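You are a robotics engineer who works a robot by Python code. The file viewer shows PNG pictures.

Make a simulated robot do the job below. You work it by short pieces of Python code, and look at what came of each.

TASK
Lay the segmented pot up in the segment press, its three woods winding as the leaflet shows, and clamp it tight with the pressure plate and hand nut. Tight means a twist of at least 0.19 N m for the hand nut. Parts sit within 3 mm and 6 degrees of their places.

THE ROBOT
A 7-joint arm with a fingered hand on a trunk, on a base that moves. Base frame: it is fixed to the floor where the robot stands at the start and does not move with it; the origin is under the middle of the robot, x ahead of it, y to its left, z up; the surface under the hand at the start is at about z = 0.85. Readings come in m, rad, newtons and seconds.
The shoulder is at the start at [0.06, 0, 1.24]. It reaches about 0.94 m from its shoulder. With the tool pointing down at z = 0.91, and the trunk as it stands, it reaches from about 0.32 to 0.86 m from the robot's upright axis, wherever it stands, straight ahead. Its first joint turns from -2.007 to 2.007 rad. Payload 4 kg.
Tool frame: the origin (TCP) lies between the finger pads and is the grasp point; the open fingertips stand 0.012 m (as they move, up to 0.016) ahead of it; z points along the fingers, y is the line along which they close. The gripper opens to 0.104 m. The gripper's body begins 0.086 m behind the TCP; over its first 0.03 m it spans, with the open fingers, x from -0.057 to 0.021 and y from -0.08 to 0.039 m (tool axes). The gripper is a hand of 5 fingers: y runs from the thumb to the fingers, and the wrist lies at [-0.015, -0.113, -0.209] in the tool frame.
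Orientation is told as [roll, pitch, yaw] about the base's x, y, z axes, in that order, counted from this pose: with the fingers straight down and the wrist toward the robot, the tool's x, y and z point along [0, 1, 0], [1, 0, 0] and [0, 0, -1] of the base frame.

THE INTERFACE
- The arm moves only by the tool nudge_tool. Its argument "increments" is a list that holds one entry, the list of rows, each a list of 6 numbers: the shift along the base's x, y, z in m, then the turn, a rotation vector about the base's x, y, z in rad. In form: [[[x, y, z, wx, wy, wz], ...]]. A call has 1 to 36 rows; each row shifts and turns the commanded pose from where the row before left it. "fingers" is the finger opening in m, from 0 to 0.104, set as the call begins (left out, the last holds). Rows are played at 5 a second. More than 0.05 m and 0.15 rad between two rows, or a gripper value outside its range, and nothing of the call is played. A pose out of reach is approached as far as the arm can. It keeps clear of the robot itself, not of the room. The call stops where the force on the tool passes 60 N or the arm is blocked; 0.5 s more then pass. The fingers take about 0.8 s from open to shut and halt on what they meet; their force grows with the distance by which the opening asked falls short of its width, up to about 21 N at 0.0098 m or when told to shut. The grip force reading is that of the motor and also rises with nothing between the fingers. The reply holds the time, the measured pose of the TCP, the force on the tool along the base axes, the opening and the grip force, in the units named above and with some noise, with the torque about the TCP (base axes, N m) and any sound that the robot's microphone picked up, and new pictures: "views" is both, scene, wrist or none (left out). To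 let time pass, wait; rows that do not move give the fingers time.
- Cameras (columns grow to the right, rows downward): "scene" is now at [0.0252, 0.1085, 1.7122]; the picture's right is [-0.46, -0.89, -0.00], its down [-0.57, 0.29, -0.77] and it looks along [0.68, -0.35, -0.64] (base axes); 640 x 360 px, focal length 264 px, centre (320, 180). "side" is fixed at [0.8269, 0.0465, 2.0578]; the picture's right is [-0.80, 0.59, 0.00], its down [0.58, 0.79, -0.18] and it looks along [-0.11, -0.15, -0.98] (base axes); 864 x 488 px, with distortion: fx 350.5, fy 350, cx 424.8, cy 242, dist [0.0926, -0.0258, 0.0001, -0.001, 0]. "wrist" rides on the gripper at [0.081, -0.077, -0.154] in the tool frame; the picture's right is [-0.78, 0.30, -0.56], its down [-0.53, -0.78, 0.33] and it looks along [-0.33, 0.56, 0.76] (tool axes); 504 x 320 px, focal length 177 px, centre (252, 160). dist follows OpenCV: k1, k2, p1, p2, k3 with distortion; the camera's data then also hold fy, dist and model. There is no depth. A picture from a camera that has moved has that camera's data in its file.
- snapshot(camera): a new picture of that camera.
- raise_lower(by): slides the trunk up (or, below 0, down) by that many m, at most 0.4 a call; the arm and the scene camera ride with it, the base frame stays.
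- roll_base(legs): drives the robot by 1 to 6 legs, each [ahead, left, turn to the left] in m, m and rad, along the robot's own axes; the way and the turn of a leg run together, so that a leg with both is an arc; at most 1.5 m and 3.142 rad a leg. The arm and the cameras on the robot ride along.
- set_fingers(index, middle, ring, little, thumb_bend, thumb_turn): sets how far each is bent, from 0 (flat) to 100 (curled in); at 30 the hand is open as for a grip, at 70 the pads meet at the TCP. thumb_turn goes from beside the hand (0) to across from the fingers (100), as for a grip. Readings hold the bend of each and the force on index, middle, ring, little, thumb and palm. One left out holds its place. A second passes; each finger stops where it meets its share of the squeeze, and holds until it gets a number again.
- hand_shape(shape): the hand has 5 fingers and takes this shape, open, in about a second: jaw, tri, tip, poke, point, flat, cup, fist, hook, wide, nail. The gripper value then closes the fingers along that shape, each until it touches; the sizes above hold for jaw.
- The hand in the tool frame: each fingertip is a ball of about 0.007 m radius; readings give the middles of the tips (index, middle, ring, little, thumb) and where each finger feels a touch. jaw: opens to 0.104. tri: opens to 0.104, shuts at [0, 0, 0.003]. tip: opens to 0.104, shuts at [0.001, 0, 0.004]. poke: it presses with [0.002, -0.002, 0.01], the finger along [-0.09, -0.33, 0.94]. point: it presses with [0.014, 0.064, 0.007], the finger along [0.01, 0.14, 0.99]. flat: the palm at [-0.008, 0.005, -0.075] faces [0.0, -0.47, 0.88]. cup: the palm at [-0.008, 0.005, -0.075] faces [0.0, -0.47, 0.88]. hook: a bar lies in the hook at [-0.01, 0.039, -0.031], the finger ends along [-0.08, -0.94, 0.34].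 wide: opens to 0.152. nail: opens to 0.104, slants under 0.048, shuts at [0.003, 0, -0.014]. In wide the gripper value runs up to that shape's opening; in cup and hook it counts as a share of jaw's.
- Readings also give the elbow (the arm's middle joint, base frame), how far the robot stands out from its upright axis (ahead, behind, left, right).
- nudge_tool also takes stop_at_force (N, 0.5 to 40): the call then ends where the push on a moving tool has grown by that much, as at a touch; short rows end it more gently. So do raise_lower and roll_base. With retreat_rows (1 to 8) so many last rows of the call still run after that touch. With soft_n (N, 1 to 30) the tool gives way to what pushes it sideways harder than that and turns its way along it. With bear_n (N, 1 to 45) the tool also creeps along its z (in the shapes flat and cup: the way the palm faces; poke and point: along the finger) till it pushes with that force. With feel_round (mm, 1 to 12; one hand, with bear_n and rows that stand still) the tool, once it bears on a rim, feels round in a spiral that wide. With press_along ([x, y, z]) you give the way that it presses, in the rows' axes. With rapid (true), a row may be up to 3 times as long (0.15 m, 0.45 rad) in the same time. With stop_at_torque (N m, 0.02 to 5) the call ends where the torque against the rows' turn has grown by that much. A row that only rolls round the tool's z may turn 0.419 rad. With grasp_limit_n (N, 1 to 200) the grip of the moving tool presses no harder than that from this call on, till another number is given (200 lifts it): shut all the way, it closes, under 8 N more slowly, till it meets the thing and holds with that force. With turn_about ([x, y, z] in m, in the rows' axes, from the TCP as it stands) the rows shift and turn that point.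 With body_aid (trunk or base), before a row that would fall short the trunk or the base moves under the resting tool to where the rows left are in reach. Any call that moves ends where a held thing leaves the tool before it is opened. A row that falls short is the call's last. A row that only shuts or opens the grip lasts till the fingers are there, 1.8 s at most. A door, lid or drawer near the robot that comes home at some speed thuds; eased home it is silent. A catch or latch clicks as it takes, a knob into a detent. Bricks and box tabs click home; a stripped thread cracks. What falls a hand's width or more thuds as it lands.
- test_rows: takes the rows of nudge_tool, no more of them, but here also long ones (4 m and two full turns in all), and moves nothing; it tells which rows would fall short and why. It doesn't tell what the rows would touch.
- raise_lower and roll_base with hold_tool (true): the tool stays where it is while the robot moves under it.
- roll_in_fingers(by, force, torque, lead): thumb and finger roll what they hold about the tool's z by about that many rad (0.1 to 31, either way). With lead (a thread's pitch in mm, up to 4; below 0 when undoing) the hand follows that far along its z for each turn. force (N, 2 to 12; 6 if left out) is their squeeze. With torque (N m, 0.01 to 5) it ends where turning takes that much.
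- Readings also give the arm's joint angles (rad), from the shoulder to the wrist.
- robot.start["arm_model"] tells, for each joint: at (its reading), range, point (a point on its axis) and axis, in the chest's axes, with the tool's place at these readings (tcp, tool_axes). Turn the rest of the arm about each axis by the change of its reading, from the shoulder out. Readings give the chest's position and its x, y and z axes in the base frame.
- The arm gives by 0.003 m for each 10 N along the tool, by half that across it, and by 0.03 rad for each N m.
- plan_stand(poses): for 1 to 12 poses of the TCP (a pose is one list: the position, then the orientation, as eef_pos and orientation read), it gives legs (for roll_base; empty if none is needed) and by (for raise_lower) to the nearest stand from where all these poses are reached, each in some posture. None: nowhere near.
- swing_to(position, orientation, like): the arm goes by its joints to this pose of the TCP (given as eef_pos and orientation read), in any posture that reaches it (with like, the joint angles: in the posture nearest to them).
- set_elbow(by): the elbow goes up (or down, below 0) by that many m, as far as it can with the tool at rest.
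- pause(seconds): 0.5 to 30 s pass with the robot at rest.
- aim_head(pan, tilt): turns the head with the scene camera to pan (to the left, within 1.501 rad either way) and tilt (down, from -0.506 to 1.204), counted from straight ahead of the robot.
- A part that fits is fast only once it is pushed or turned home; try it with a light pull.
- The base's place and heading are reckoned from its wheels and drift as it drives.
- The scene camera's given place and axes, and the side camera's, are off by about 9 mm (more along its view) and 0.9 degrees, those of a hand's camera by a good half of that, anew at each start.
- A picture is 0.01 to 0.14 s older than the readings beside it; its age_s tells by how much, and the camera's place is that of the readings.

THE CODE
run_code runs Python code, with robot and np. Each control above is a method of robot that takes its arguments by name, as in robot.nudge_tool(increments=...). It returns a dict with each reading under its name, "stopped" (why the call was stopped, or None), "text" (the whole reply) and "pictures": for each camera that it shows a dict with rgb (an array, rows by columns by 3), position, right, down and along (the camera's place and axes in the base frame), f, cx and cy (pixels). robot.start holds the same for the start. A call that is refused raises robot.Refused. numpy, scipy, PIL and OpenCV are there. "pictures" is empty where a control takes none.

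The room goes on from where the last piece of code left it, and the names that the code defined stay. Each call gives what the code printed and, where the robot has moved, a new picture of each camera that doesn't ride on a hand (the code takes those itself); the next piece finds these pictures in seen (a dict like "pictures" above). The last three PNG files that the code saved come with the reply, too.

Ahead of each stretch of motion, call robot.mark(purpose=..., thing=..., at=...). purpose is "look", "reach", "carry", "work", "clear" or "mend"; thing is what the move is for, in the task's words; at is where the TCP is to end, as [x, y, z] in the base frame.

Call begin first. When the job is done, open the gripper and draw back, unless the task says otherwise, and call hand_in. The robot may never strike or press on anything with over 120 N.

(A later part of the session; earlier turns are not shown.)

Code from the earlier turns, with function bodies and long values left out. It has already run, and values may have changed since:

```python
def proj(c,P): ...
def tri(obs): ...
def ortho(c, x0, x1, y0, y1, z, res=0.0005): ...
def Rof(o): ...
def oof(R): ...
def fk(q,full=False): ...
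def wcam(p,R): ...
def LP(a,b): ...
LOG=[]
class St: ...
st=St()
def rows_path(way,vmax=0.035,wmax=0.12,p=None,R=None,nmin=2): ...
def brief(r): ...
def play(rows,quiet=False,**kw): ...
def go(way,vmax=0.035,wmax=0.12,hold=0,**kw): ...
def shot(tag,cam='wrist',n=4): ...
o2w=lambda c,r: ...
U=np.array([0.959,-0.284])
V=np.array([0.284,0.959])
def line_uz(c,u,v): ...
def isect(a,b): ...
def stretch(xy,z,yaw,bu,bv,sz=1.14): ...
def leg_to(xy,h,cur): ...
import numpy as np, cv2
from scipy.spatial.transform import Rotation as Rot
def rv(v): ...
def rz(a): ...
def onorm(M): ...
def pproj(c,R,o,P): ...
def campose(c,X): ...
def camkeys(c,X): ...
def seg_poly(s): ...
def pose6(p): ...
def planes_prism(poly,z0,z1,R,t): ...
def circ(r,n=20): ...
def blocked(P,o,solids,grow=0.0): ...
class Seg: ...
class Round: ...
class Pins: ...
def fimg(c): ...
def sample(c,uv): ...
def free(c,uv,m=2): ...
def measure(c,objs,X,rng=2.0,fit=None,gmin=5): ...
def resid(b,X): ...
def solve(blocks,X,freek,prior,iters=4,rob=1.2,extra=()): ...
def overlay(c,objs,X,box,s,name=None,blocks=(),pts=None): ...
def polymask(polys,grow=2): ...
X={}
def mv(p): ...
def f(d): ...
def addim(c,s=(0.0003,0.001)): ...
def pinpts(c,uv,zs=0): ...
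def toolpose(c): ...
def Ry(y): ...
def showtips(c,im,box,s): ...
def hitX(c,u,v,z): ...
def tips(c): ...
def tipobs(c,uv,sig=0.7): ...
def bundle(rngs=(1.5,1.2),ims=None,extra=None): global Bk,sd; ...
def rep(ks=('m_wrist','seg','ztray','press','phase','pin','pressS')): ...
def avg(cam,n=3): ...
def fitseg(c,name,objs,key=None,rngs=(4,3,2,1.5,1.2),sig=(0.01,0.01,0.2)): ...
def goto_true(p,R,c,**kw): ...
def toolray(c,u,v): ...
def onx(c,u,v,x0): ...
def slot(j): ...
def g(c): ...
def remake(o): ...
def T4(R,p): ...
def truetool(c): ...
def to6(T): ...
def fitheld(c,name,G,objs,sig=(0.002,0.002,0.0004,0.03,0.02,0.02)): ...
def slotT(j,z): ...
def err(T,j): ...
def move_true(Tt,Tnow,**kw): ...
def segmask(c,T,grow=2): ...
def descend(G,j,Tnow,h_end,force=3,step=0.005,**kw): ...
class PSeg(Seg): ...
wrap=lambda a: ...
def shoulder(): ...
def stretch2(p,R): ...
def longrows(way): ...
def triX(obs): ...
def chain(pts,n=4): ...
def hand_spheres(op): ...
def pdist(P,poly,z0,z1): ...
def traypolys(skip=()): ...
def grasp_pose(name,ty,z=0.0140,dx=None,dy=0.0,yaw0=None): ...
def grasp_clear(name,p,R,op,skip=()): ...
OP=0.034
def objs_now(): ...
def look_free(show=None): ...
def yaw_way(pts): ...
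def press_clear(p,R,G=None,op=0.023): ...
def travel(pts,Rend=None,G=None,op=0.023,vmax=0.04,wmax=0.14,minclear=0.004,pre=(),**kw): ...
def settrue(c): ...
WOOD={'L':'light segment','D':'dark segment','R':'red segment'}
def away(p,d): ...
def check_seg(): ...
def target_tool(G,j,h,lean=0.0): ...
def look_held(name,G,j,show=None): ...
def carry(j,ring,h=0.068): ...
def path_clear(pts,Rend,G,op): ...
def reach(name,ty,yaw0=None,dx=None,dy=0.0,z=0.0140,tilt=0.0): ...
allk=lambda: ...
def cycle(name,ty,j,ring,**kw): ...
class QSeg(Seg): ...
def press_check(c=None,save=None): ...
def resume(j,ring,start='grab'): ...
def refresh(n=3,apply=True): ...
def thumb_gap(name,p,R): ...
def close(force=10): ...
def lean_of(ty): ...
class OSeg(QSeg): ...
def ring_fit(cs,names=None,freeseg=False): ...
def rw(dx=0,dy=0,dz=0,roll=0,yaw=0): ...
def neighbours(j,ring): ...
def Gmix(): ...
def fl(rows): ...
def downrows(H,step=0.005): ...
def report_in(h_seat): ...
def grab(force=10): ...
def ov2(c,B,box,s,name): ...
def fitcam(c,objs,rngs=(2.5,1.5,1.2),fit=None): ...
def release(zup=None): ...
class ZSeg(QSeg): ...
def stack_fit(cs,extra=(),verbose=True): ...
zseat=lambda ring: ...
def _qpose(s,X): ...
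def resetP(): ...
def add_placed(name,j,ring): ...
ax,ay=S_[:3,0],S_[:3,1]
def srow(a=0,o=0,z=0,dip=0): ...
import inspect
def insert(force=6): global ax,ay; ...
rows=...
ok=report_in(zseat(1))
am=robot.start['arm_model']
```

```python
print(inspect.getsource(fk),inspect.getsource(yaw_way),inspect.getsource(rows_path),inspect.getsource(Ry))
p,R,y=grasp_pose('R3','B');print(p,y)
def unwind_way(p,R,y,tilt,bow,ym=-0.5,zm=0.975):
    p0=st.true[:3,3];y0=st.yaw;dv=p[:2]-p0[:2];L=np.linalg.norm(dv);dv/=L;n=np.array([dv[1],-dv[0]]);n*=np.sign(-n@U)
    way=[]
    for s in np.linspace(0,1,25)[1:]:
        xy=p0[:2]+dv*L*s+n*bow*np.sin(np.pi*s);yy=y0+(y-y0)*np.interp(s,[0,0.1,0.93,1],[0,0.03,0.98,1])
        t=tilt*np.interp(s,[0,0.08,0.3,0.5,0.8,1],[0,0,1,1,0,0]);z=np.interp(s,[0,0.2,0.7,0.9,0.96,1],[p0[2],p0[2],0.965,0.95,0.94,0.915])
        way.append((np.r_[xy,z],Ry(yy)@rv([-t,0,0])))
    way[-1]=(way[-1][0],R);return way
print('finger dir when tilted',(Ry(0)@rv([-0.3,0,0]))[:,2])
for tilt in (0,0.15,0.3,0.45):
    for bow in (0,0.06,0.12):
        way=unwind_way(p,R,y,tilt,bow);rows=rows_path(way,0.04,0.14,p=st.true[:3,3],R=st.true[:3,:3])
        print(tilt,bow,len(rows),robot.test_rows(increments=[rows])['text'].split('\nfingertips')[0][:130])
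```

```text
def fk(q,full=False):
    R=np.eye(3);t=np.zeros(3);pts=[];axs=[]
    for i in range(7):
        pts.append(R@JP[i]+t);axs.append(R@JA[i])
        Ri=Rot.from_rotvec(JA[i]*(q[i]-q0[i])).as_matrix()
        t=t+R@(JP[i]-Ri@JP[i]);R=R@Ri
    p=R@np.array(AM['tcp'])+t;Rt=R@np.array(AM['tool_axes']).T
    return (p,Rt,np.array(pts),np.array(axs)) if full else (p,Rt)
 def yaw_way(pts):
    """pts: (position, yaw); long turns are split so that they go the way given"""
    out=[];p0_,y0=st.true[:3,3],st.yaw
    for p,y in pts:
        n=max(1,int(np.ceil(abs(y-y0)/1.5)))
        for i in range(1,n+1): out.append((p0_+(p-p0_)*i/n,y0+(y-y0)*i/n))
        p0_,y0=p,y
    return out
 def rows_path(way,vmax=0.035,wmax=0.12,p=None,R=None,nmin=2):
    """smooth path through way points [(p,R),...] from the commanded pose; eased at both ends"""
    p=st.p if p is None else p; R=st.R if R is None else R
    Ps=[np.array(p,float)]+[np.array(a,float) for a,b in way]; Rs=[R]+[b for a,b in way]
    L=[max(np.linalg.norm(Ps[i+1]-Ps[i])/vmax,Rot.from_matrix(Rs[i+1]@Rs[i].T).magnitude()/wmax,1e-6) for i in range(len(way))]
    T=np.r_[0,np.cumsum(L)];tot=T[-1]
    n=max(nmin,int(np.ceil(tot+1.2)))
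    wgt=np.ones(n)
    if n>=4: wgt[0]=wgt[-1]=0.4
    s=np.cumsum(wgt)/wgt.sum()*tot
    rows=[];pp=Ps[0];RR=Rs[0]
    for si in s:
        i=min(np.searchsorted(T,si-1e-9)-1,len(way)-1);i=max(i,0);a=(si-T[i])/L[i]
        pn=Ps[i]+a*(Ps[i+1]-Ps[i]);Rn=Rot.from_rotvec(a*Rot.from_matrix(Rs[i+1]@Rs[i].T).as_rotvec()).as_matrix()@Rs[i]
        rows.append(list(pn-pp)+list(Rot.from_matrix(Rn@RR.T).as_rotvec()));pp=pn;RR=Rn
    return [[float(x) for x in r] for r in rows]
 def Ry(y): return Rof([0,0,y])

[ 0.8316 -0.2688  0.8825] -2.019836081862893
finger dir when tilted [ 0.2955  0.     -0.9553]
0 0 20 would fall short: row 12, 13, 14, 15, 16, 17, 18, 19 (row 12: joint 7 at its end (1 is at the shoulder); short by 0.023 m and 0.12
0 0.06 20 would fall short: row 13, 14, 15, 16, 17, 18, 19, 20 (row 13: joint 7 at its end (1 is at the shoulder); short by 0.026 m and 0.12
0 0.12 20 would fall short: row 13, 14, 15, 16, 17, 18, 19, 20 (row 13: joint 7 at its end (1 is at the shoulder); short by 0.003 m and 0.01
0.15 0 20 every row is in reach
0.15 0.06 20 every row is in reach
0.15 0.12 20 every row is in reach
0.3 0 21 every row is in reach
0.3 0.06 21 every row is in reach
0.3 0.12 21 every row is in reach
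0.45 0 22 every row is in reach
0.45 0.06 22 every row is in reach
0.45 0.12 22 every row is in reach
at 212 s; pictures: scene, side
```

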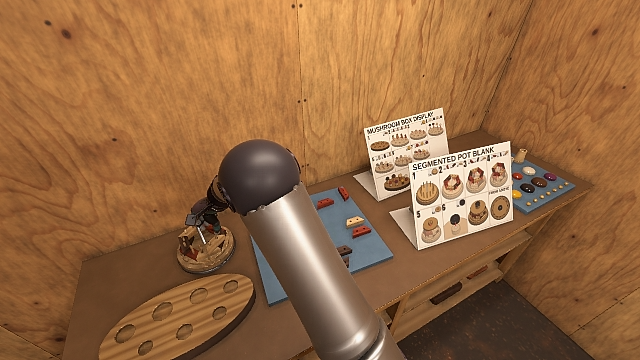

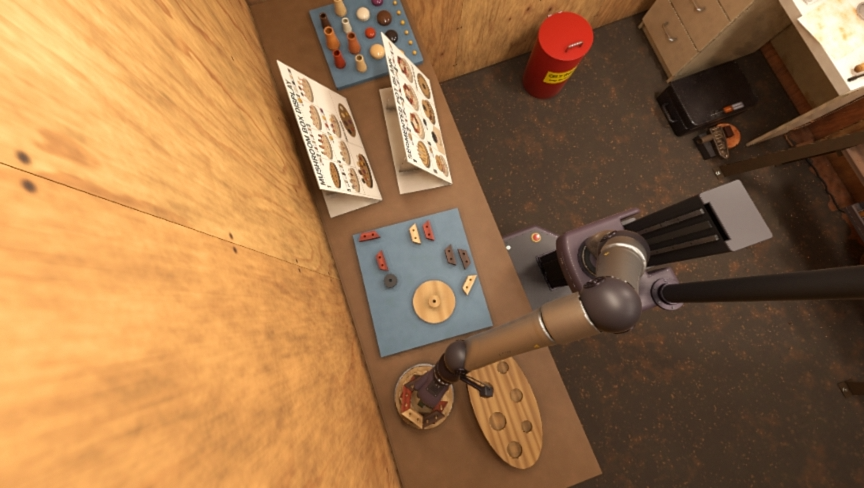

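```python
def check_rows(rows,G=None,op=0.034):
    p,R=st.true[:3,3].copy(),st.true[:3,:3];cl=[];wall=0;vmin=9
    for x in rows:
        for k in range(3):
            p=p+np.array(x[:3])/3;R=rv(np.array(x[3:])/3)@R;cl.append(press_clear(p,R,G,op))
            Q=[(p+R@q)[:2] for q in ([0.103,-0.09,-0.169],[0.09,-0.106,-0.169],[0,0.066,-0.03],[-0.015,-0.16,-0.21],[-0.058,0.05,-0.03])]
            wall=max(wall,max(q@U for q in Q));vmin=min(vmin,min(q@V for q in Q))
    t=robot.test_rows(increments=[rows])['text'].split('\nfingertips')[0]
    print('  rows',len(rows),'press clearance %.1f mm (start %.1f)'%(min(cl)*1000,cl[0]*1000),'max u %.3f min v %.3f'%(wall,vmin),t)
    return min(cl)>=min(0.005,cl[0]-0.0005) and wall<1.018 and vmin>-0.105 and t.startswith('every row')
way=unwind_way(p,R,y,0.3,0.02);rows=rows_path(way,0.04,0.14,p=st.true[:3,3],R=st.true[:3,:3])
assert check_rows(rows)
st.gp=dict(name='R3',ty='B',z=0.014,dx=None,dy=0.0,yaw0=y,tilt=0.0)
robot.mark(purpose='reach',thing=WOOD['R'],at=[float(v) for v in p])
r=play(rows,fingers=OP);st.yaw=y;print(r['elbow'],r['joint angles'])
if not r['stopped'] and check_seg(): resume(5,1)
```

```text
rows 21 press clearance 17.0 mm (start 17.0) max u 0.990 min v -0.087 every row is in reach
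t 217.5 pos [0.8318, -0.2684, 0.9168] ori [0.0, 0.004, -2.022] F [-0.5, -0.1, 0.3] T [-0.04, 0.03, 0.01] w 0.0354 gf 0.0 ff [0.1, 0.0, 0.0, 0.1, 0.1, 0.1] stop None
[0.5575, -0.0177, 1.2169] [0.536, 1.353, 0.696, 0.607, -1.36, 1.377, 1.738]
   R3 moved mm/deg [ 0.2 -0.2  1. ] res 0.09 holes 1 edge pts 71 cam corr [ 0.7  0.6 -0.4 -0.4  0.4 -2.4] tool-cmd [-0.2 -1.9 -0.5]
   clearance {} thumb to own 11.0, to R2 44.5
t 220.3 pos [0.8338, -0.2667, 0.883] ori [0.002, -0.008, -2.006] F [-0.3, 0.3, 0.4] T [0.04, 0.0, -0.03] w 0.0354 gf 0.1 ff [0.1, 0.0, 0.1, 0.1, 0.2, 0.1] stop None
t 222.0 pos [0.8338, -0.2665, 0.8829] ori [0.002, -0.008, -2.006] F [-0.4, -0.5, 0.6] T [-0.01, 0.0, -0.02] w 0.0218 gf 9.8 ff [4.2, 4.6, 0.0, 0.0, 8.8, 0.1] stop None
   touch [[0.0092, 0.0132, 0.0042], [-0.0088, 0.0131, 0.0026], None, None, [0.0004, -0.0121, 0.0028]]
   in hand [ 3.8  0.4 13.7] turn 0.5 res 0.23 holes 2
  rows 17 press clearance 8.1 mm max u 0.989 every row is in reach
t 226.4 pos [0.951, 0.2895, 0.9707] ori [0.002, -0.023, -0.705] F [0.2, -0.5, -0.9] T [0.01, 0.01, 0.01] w 0.0222 gf 10.1 ff [3.9, 5.2, 0.1, 0.0, 9.1, 0.0] stop None
  holes off (along,out) mm [[-0.11, 0.37], [-0.11, 0.1]] bottom over base 68.7 yaw 0.56 tilt [-0.58  0.16]
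  cam corr [ 0.6  0.5  0.7 -1.   2.5 -0.7] in hand [ 3.8 -0.1 13.7] holes seen 2 res 0.24 pins 0.23 tool-cmd [ 0.4 -0.8 -0.1]
t 228.4 pos [0.9502, 0.2889, 0.9417] ori [0.002, -0.021, -0.714] F [1.3, 1.1, 0.3] T [0.04, -0.03, -0.04] w 0.0226 gf 10.1 ff [4.4, 5.1, 0.0, 0.1, 9.1, 0.1] stop None
   side force 1.5 -0.2 shift 0.9 0.4
t 230.2 pos [0.9505, 0.2901, 0.9211] ori [0.002, -0.021, -0.714] F [1.7, -1.7, 2.6] T [0.01, 0.0, -0.04] w 0.0215 gf 10.3 ff [5.1, 5.5, 0.0, 0.0, 8.8, 0.1] stop None
  holes off (along,out) mm [[0.48, 0.41], [0.48, 0.53]] bottom over base 20.0 yaw -0.26 tilt [-0.7  -0.34]
  cam corr [ 0.8  0.3  0.4 -1.8  0.5 -0.6] in hand [ 3.9 -0.  13.7] holes seen 0 res 0.24 pins 0.17 tool-cmd [ 0.4 -1.5  1.4]
   hand says height 19.9 (seat 19.0)
t 231.9 pos [0.9474, 0.2908, 0.9828] ori [0.001, -0.021, -0.714] F [0.7, -0.7, 0.2] T [0.01, 0.03, 0.0] w 0.0338 gf 0.1 ff [0.1, 0.0, 0.0, 0.1, 0.0, 0.0] stop None
   placed off mm/deg [-0.  -0.1 -0.5  0.1  0.5  0.4] res 0.09 pts 81
done R3
at 232 s; pictures: scene, side, a.png, b.png, c.png
```

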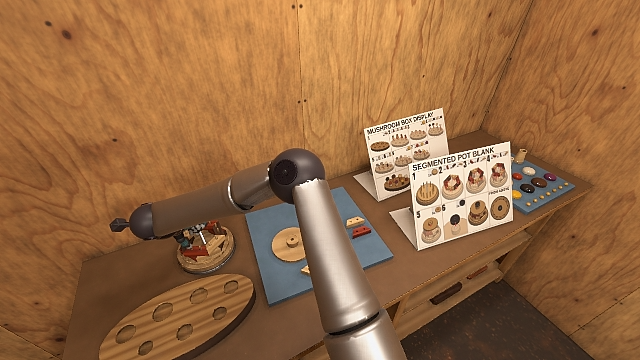

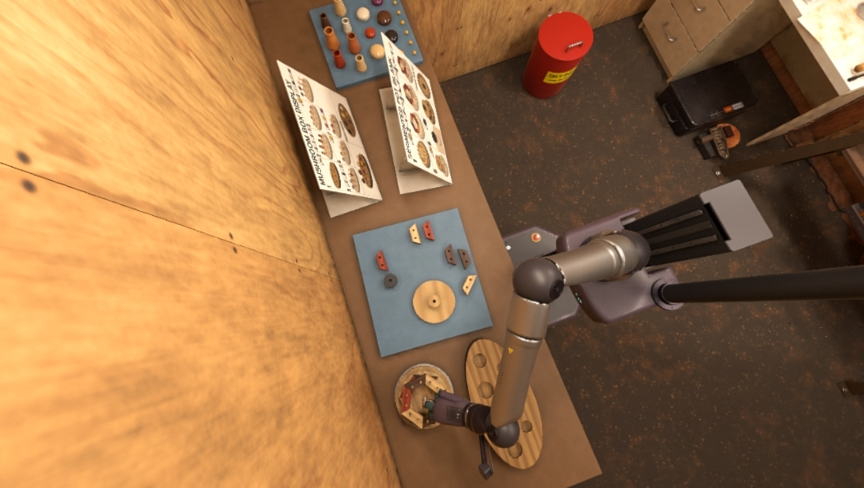

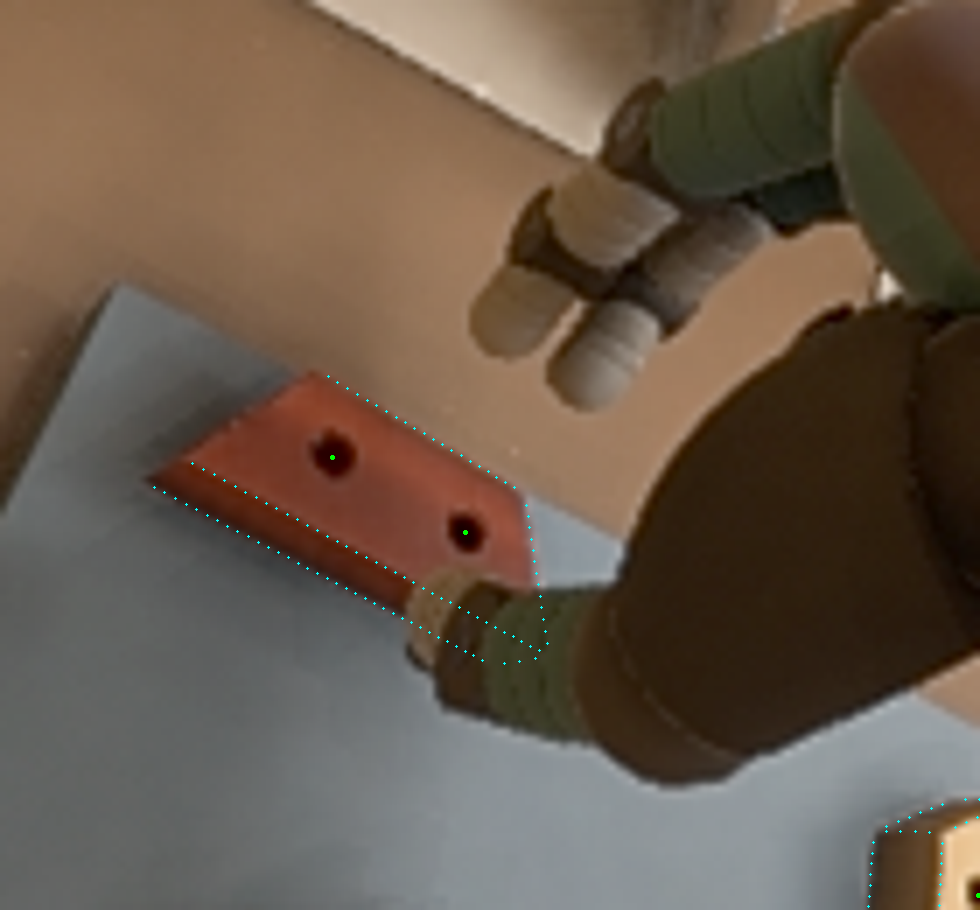

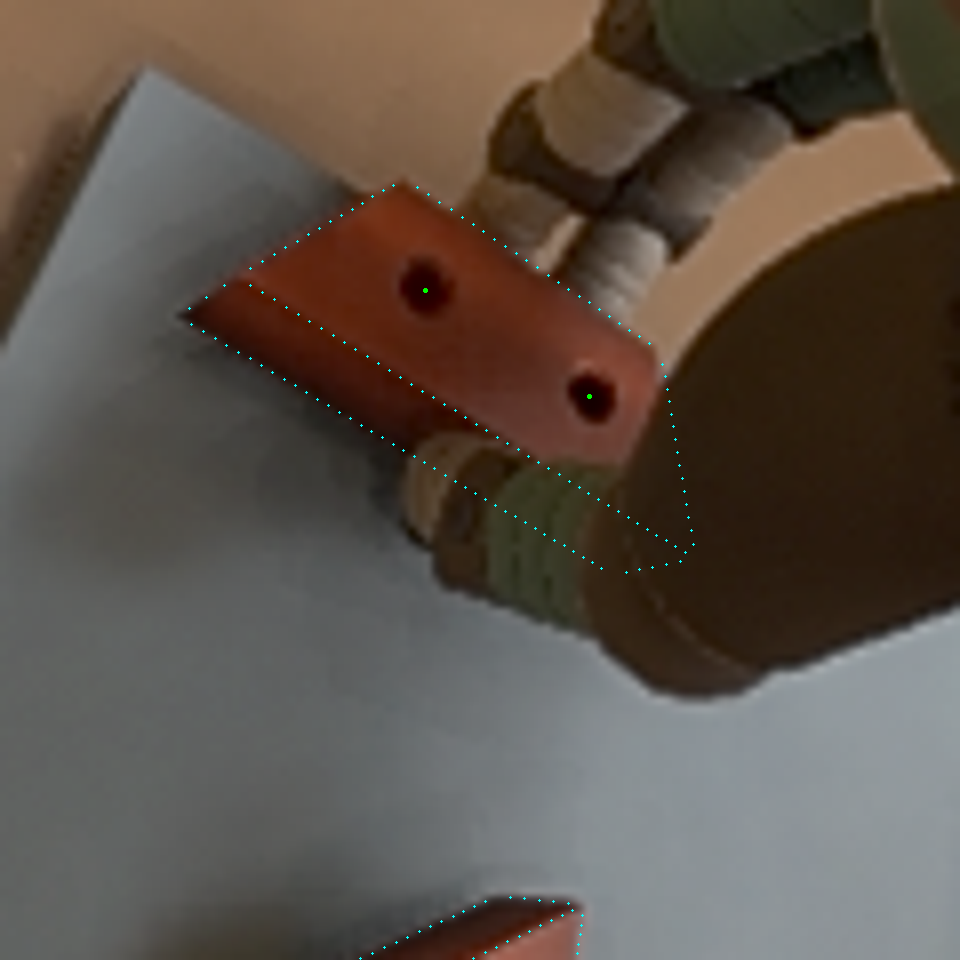

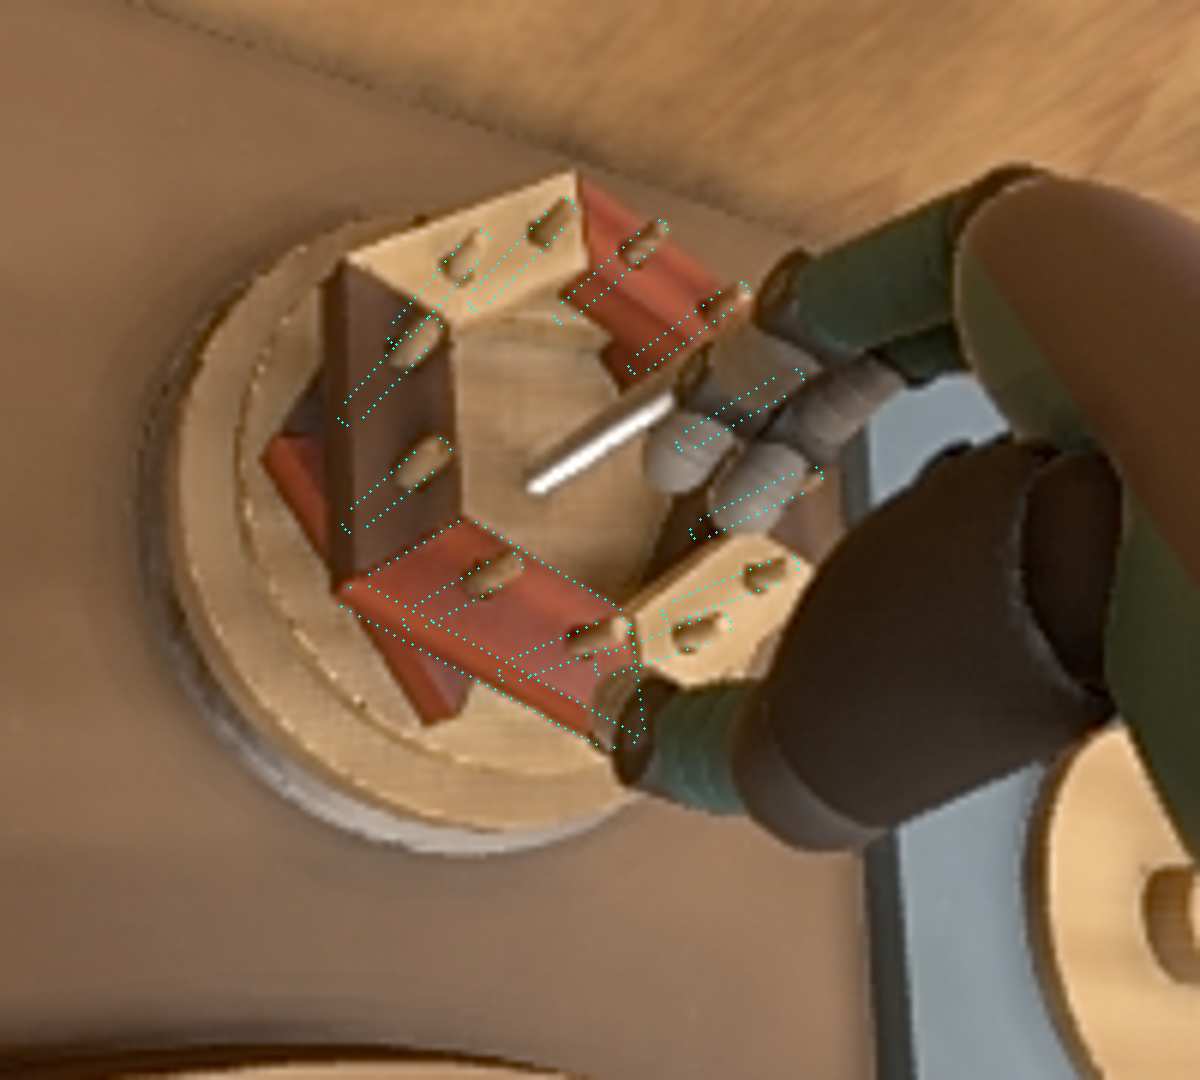

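```python
insert1=insert
def insert(force=6):
    global ax,ay
    name,ty=st.gp['name'],st.gp['ty'];nb=neighbours(st.j,st.ring);S_=slotT(st.j,0);ax,ay=S_[:3,0],S_[:3,1];seat=zseat(st.ring)
    a0=-nb[0]*0.0008 if len(nb)==1 else 0.0;o0=[0.0002,0.0003,0.0006][len(nb)];dip=nb[0]*0.7 if len(nb)==1 else 0.0
    def to(h):
        G=Gmix();Tn=st.true;T1=target_tool(G,st.j,h,lean_of(ty));T1[:3,:3]=rv(ay*np.radians(dip))@T1[:3,:3]
        T1[:3,3]=slotT(st.j,X['press'][2]+h)[:3,3]+ax*a0+ay*o0-T1[:3,:3]@G[:3,3]
        return T1[:3,3]-Tn[:3,3],Rot.from_matrix(T1[:3,:3]@Tn[:3,:3].T).as_rotvec()
    d,w=to(0.0590);rows=[[d[0]*.6,d[1]*.6,d[2]*.5,*(w*.6)],[d[0]*.4,d[1]*.4,d[2]*.5,*(w*.4)]]
    if nb:
        r=play(fl(rows),stop_at_force=4)
        if r['stopped']: return report_in(seat)
        c,G2,T,e=look_held(name,st.G2,st.j);st.G2=G2
        d,w=to(0.0575);print('   last correction',np.round([d@ax*1000,d@ay*1000,d[2]*1000],1),np.round(np.degrees(w),1));rows=[[*d,*w]]+downrows(0.0075,0.0025)
    else: rows+=downrows(0.009,0.003)
    rows+=[srow(-a0*0.6,0,-0.004,-dip/2)]*2+downrows(0.042-seat+0.0005)
    r=play(fl(rows),stop_at_force=force if len(nb)<2 else 4.5)
    return report_in(seat)
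for nm,ty,dx,dy in [('D6','A',0,0),('D6','A',0,0.003),('D5','B',None,-0.003),('L4','B',None,-0.002),('R2','B',None,0),('L6','A',0,0)]:
    p,R,y=grasp_pose(nm,ty,0.014,dx,dy);print(nm,ty,dy,round(y,2),grasp_clear(nm,p,R,OP),thumb_gap(nm,p,R))
cycle('R2','B',6,2)
```

```text
D6 A 0 -0.31 {'index-D5': np.float64(-2.5), 'middle-D5': np.float64(-3.5)} (np.float64(0.011254984579390224), (np.float64(0.05830497473621912), 'D5'))
D6 A 0.003 -0.31 {'index-D5': np.float64(0.1), 'middle-D5': np.float64(-1.7)} (np.float64(0.014254992318554757), (np.float64(0.06128997592194675), 'D5'))
D5 B -0.003 -0.41 {'thumb-D6': np.float64(0.2)} (np.float64(0.00800617072970102), (np.float64(0.01182581746313461), 'D6'))
L4 B -0.002 -0.38 {'thumb-R5': np.float64(2.0)} (np.float64(0.009006129690908088), (np.float64(0.014255494428010137), 'R5'))
R2 B 0 -0.3 {} (np.float64(0.011006207643770367), (np.float64(0.05565146374882092), 'nut'))
L6 A 0 2.04 {} (np.float64(0.01125497674804596), (np.float64(0.03865395706616536), 'D6'))
  rows 14 press clearance 9.9 mm max u 0.934 every row is in reach
t 236.1 pos [0.8558, -0.1755, 0.9164] ori [0.002, 0.002, -0.301] F [0.8, 0.2, 0.7] T [0.04, 0.01, 0.0] w 0.0337 gf 0.1 ff [0.1, 0.0, 0.1, 0.0, 0.0, 0.1] stop None
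  elbow [0.4121, -0.0932, 1.2302] joints [1.03, 1.309, 1.147, 1.251, -1.292, 0.632, 0.192]
   R2 moved mm/deg [-0.1 -0.4 -0.5] res 0.12 holes 1 edge pts 82 cam corr [ 0.  -0.2 -0.2  0.2  0.1  0.1] tool-cmd [ 0.4  0.8 -0.7]
   clearance {} thumb to own 11.0, to nut 55.9
t 238.1 pos [0.855, -0.1767, 0.8828] ori [0.003, 0.003, -0.31] F [-0.5, -0.1, -0.1] T [-0.01, 0.04, -0.01] w 0.0337 gf 0.1 ff [0.0, 0.0, 0.0, 0.0, 0.0, 0.1] stop None
t 239.6 pos [0.8551, -0.1767, 0.8827] ori [0.003, 0.003, -0.31] F [0.3, 0.7, -0.2] T [-0.01, 0.02, -0.02] w 0.0209 gf 9.7 ff [5.0, 4.6, 0.0, 0.0, 9.5, 0.0] stop None
   touch [[0.0083, 0.0126, 0.0043], [-0.0088, 0.0128, 0.0039], None, None, [-0.0001, -0.012, 0.0033]]
   in hand [ 4.2  0.2 14.5] turn -0.8 res 0.25 holes 2
  rows 14 press clearance 9.6 mm max u 0.935 every row is in reach
t 243.7 pos [0.9388, 0.261, 0.9706] ori [-0.002, -0.011, -0.211] F [-0.7, -0.1, 0.0] T [-0.03, 0.02, 0.02] w 0.0197 gf 10.2 ff [4.5, 4.2, 0.0, 0.0, 8.6, 0.0] stop None
  holes off (along,out) mm [[-2.32, 1.52], [-2.32, 1.73]] bottom over base 68.4 yaw -0.44 tilt [0.79 0.45]
  cam corr [-0.9  0.5  0.5 -0.  -0.4 -1.4] in hand [ 3.9 -0.8 14.6] holes seen 2 res 0.19 pins 0.22 tool-cmd [ 0.2 -1.2  0.4]
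t 245.9 pos [0.9405, 0.2624, 0.9411] ori [0.005, -0.027, -0.205] F [-0.6, -0.6, 2.4] T [0.02, 0.01, 0.0] w 0.0197 gf 10.0 ff [4.6, 4.4, 0.0, 0.0, 9.1, 0.1] stop None
  holes off (along,out) mm [[-0.82, -0.12], [-0.82, 0.08]] bottom over base 38.6 yaw -0.42 tilt [0.82 0.67]
  cam corr [ 0.7  0.9  0.  -1.  -0.3  0.2] in hand [ 3.2 -0.9 14.6] holes seen 2 res 0.14 pins 0.14 tool-cmd [ 0.5 -1.4  1.9]
   hand says height 38.5 (seat 37.5)
t 247.5 pos [0.9369, 0.264, 0.981] ori [0.005, -0.027, -0.205] F [0.1, 0.0, -0.2] T [-0.04, 0.02, -0.01] w 0.0334 gf 0.0 ff [0.1, 0.1, 0.0, 0.1, 0.0, 0.0] stop None
   placed off mm/deg [ 0.3  0.1  0.1  0.3 -0.   0.1] res 0.23 pts 84
done R2
at 247 s; pictures: scene, side, a.png, b.png, c.png
```

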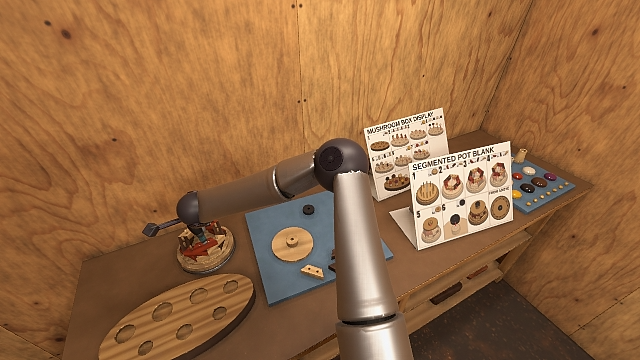

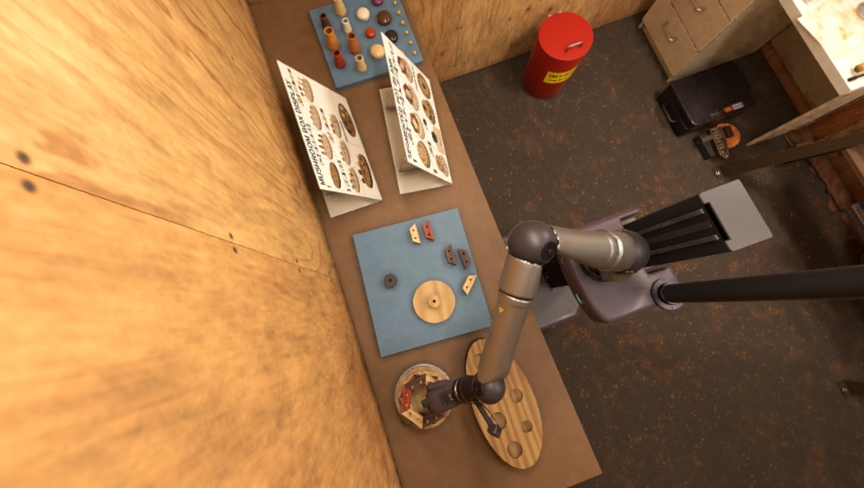

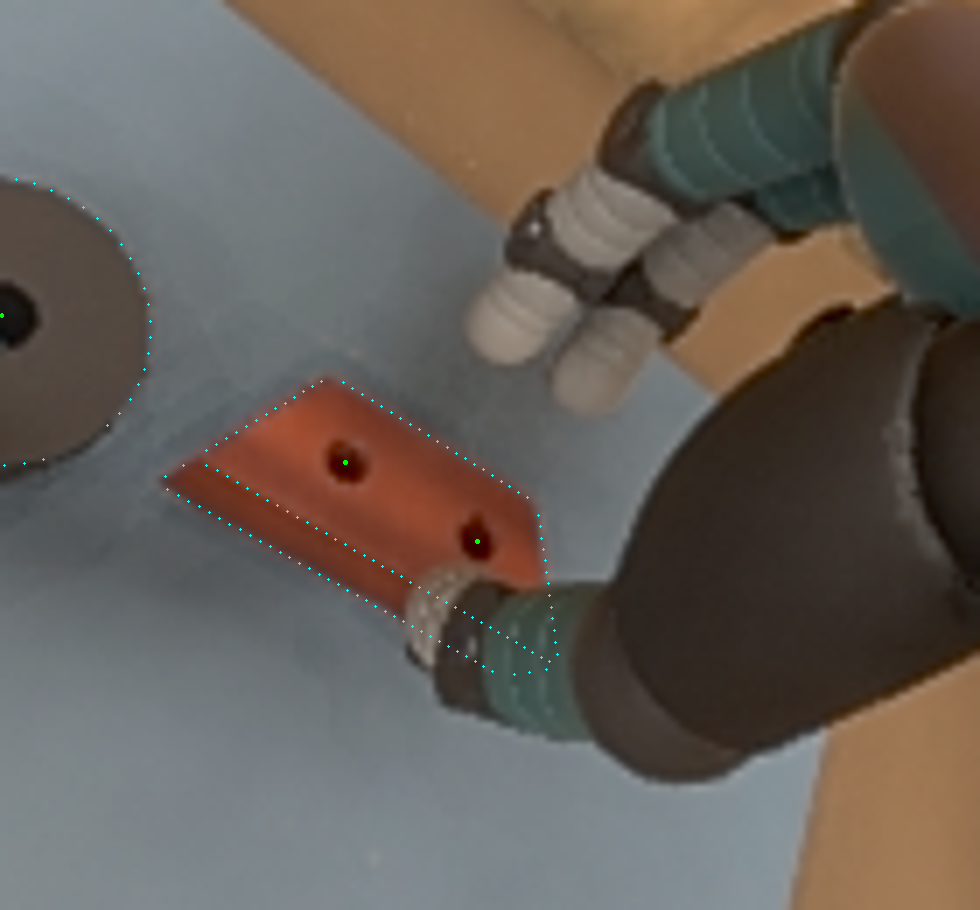

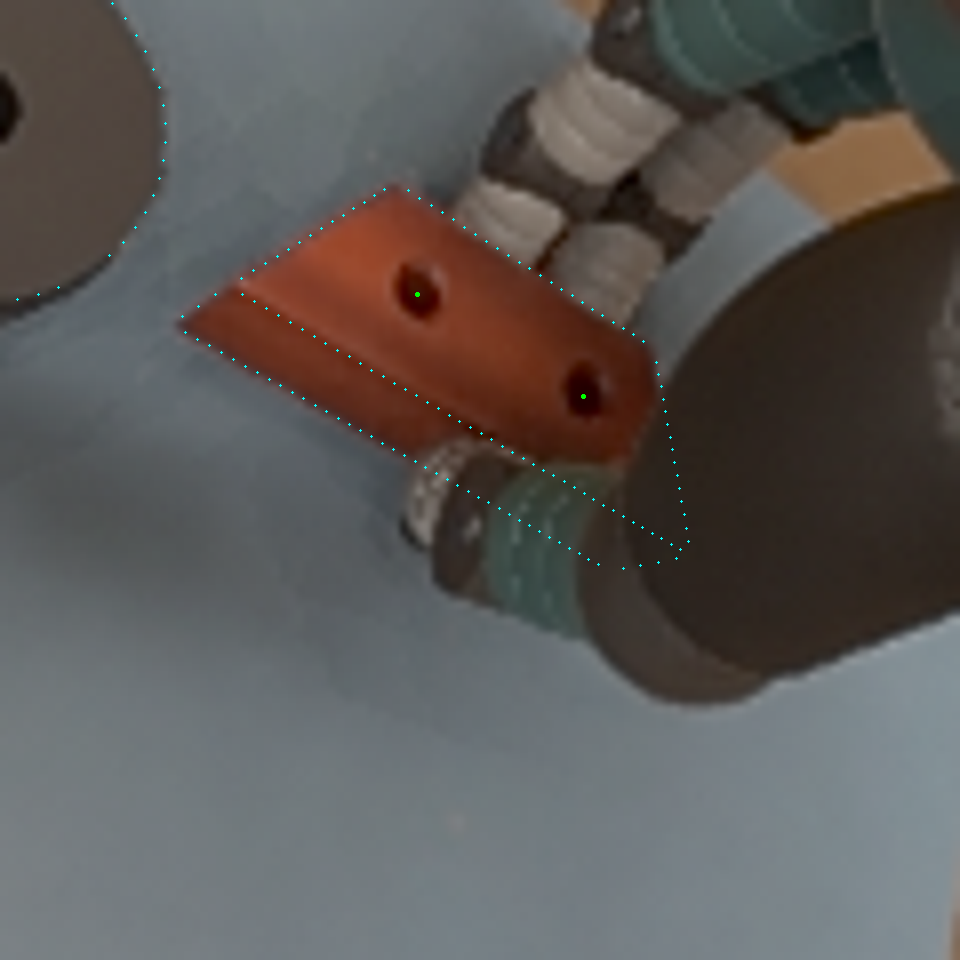

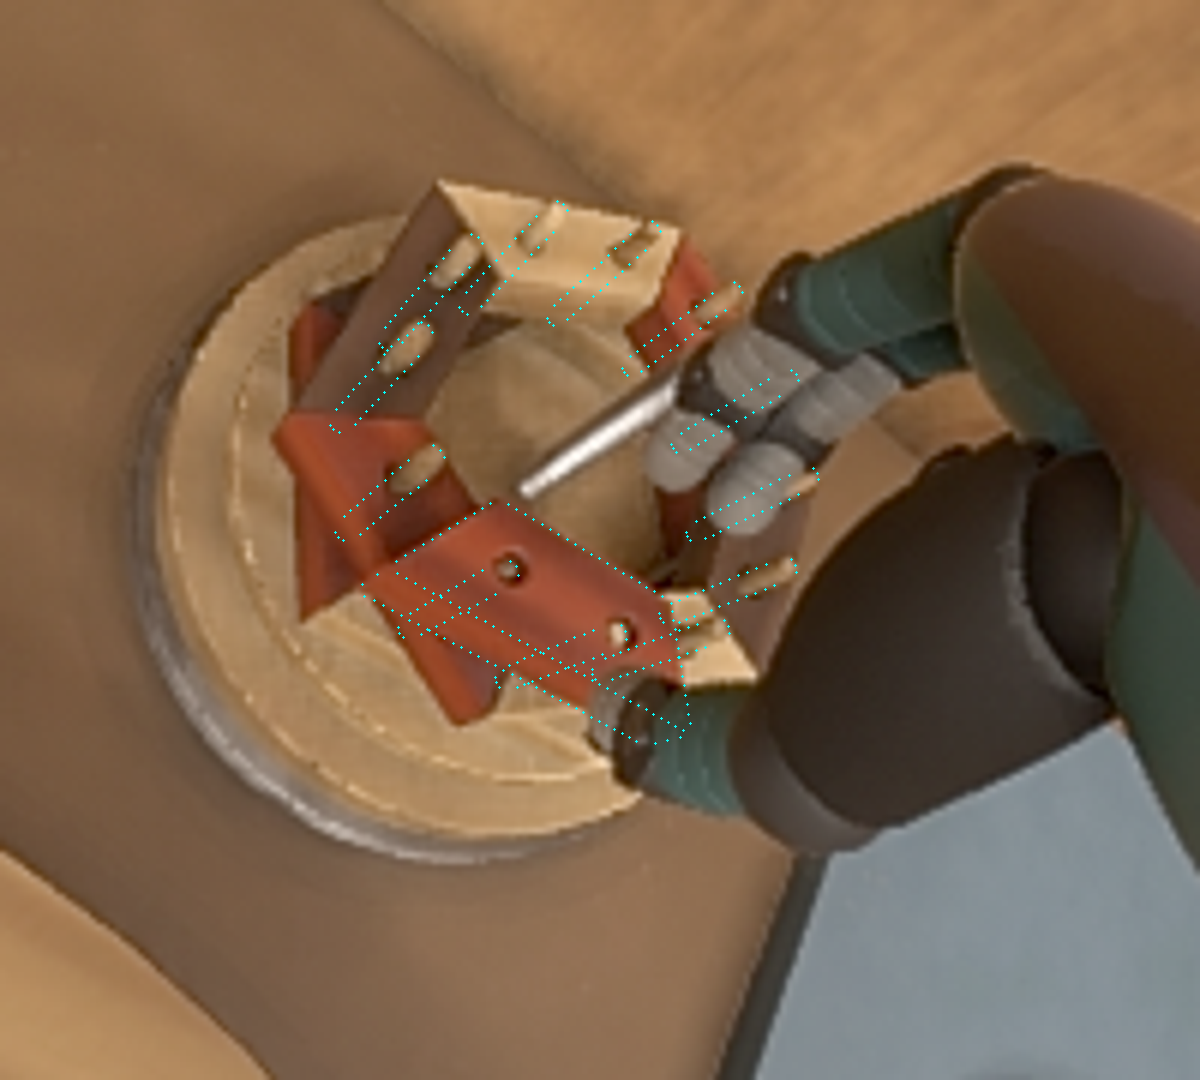

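```python
press_clear0=press_clear
def press_clear(p,R,G=None,op=0.023):
    S_=np.concatenate(list(hand_spheres(op).values()));P=S_[:,:3]@R.T+p;rad=S_[:,3]
    if G is not None:
        pl=seg_poly(X['seg']);E=chain(np.c_[np.r_[pl,pl[:1]],np.zeros(5)],10);P=np.r_[P,(E@G[:3,:3].T+G[:3,3])@R.T+p];rad=np.r_[rad,np.zeros(len(E))]
    d=np.hypot(np.maximum(np.linalg.norm(P[:,:2]-X['press'][:2],axis=1)-0.078,0),np.maximum(P[:,2]-X['press'][2]-0.056,0))-rad
    return min(d.min(),press_clear0(p,R,G,op))
cycle('D5','B',4,2,dy=-0.003)
```

```text
rows 13 press clearance 16.0 mm max u 0.887 every row is in reach
t 251.6 pos [0.6584, -0.0532, 0.9146] ori [0.008, -0.002, -0.407] F [0.0, -0.4, -0.1] T [-0.01, -0.01, 0.01] w 0.0334 gf 0.1 ff [0.0, 0.0, 0.1, 0.1, 0.0, 0.0] stop None
  elbow [0.293, -0.0301, 1.3681] joints [1.405, 0.86, 1.002, 2.133, -1.998, 0.323, 1.244]
   D5 moved mm/deg [-0.  -0.1  0.1] res 0.06 holes 1 edge pts 67 cam corr [ 0.2 -1.5 -0.1 -0.4  0.8 -0.3] tool-cmd [ 1.6  0.2 -0.2]
   clearance {'thumb-D6': np.float64(0.3)} thumb to own 8.0, to D6 11.8
t 253.5 pos [0.6564, -0.0542, 0.8817] ori [0.0, 0.003, -0.407] F [0.2, -0.2, -0.5] T [0.01, 0.0, 0.04] w 0.0334 gf 0.1 ff [0.0, 0.0, 0.1, 0.0, 0.1, 0.0] stop None
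t 255.2 pos [0.6564, -0.0541, 0.8816] ori [0.0, 0.003, -0.407] F [-1.2, -0.6, 0.0] T [0.0, 0.04, 0.02] w 0.0206 gf 9.4 ff [4.8, 4.5, 0.1, 0.0, 9.1, 0.0] stop None
   touch [[0.0091, 0.0116, 0.0042], [-0.0094, 0.011, 0.0034], None, None, [-0.0005, -0.0137, 0.003]]
   in hand [ 5.1 -0.8 14.5] turn -0.7 res 0.14 holes 2
   neighbour D6 [-0.7  0.2 -1.4] 0.23
  rows 15 press clearance 7.3 mm max u 0.882 every row is in reach
t 259.6 pos [0.9702, 0.303, 0.9699] ori [-0.001, -0.014, -1.257] F [0.1, 0.6, 0.1] T [0.01, 0.01, 0.03] w 0.0205 gf 10.2 ff [5.2, 4.4, 0.0, 0.1, 9.6, 0.1] stop None
  holes off (along,out) mm [[-2.21, -1.0], [-2.19, -0.04]] bottom over base 67.3 yaw -1.99 tilt [-0.62  0.06]
  cam corr [ 0.8  1.   1.5 -0.1 -0.1  0.2] in hand [ 4.3 -0.9 14.1] holes seen 2 res 0.12 pins 0.16 tool-cmd [-0.2 -1.2 -0.8]
t 260.5 pos [0.972, 0.3041, 0.9606] ori [0.011, -0.007, -1.222] F [0.9, 0.2, -0.6] T [-0.01, 0.02, 0.02] w 0.0205 gf 9.7 ff [5.2, 4.3, 0.0, 0.1, 9.6, 0.0] stop None
  holes off (along,out) mm [[-0.01, -0.21], [-0.01, -0.1]] bottom over base 59.6 yaw -0.23 tilt [-0.26  0.04]
  cam corr [ 0.4  0.7  1.7  0.3 -0.6  1.2] in hand [ 4.1 -1.1 13.9] holes seen 2 res 0.13 pins 0.20 tool-cmd [-0.5 -2.  -0.5]
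   last correction [ 0.7  0.5 -2.1] [-0.2 -0.5  0.2]
t 262.4 pos [0.9722, 0.3038, 0.9508] ori [0.011, -0.015, -1.214] F [-1.1, 0.7, -1.8] T [-0.03, 0.08, -0.05] w 0.0202 gf 10.5 ff [5.1, 4.8, 0.0, 0.0, 9.4, 0.1] stop stopped in row 7: the force on the tool changed by as much as was asked; the commanded pose now lies on the row's line, as far along as the tool got
  holes off (along,out) mm [[0.46, 0.35], [0.48, -0.4]] bottom over base 49.2 yaw 1.55 tilt [-0.27  1.08]
  cam corr [ 1.5 -0.1  1.9  2.2  0.5  0.4] in hand [ 4.1 -1.2 13.6] holes seen 2 res 0.21 pins 0.16 tool-cmd [-0.9 -2.  -0.3]
   hand says height 49.0 (seat 37.5)
HALT at insert
at 262 s; pictures: scene, side, a.png, b.png, c.png
```

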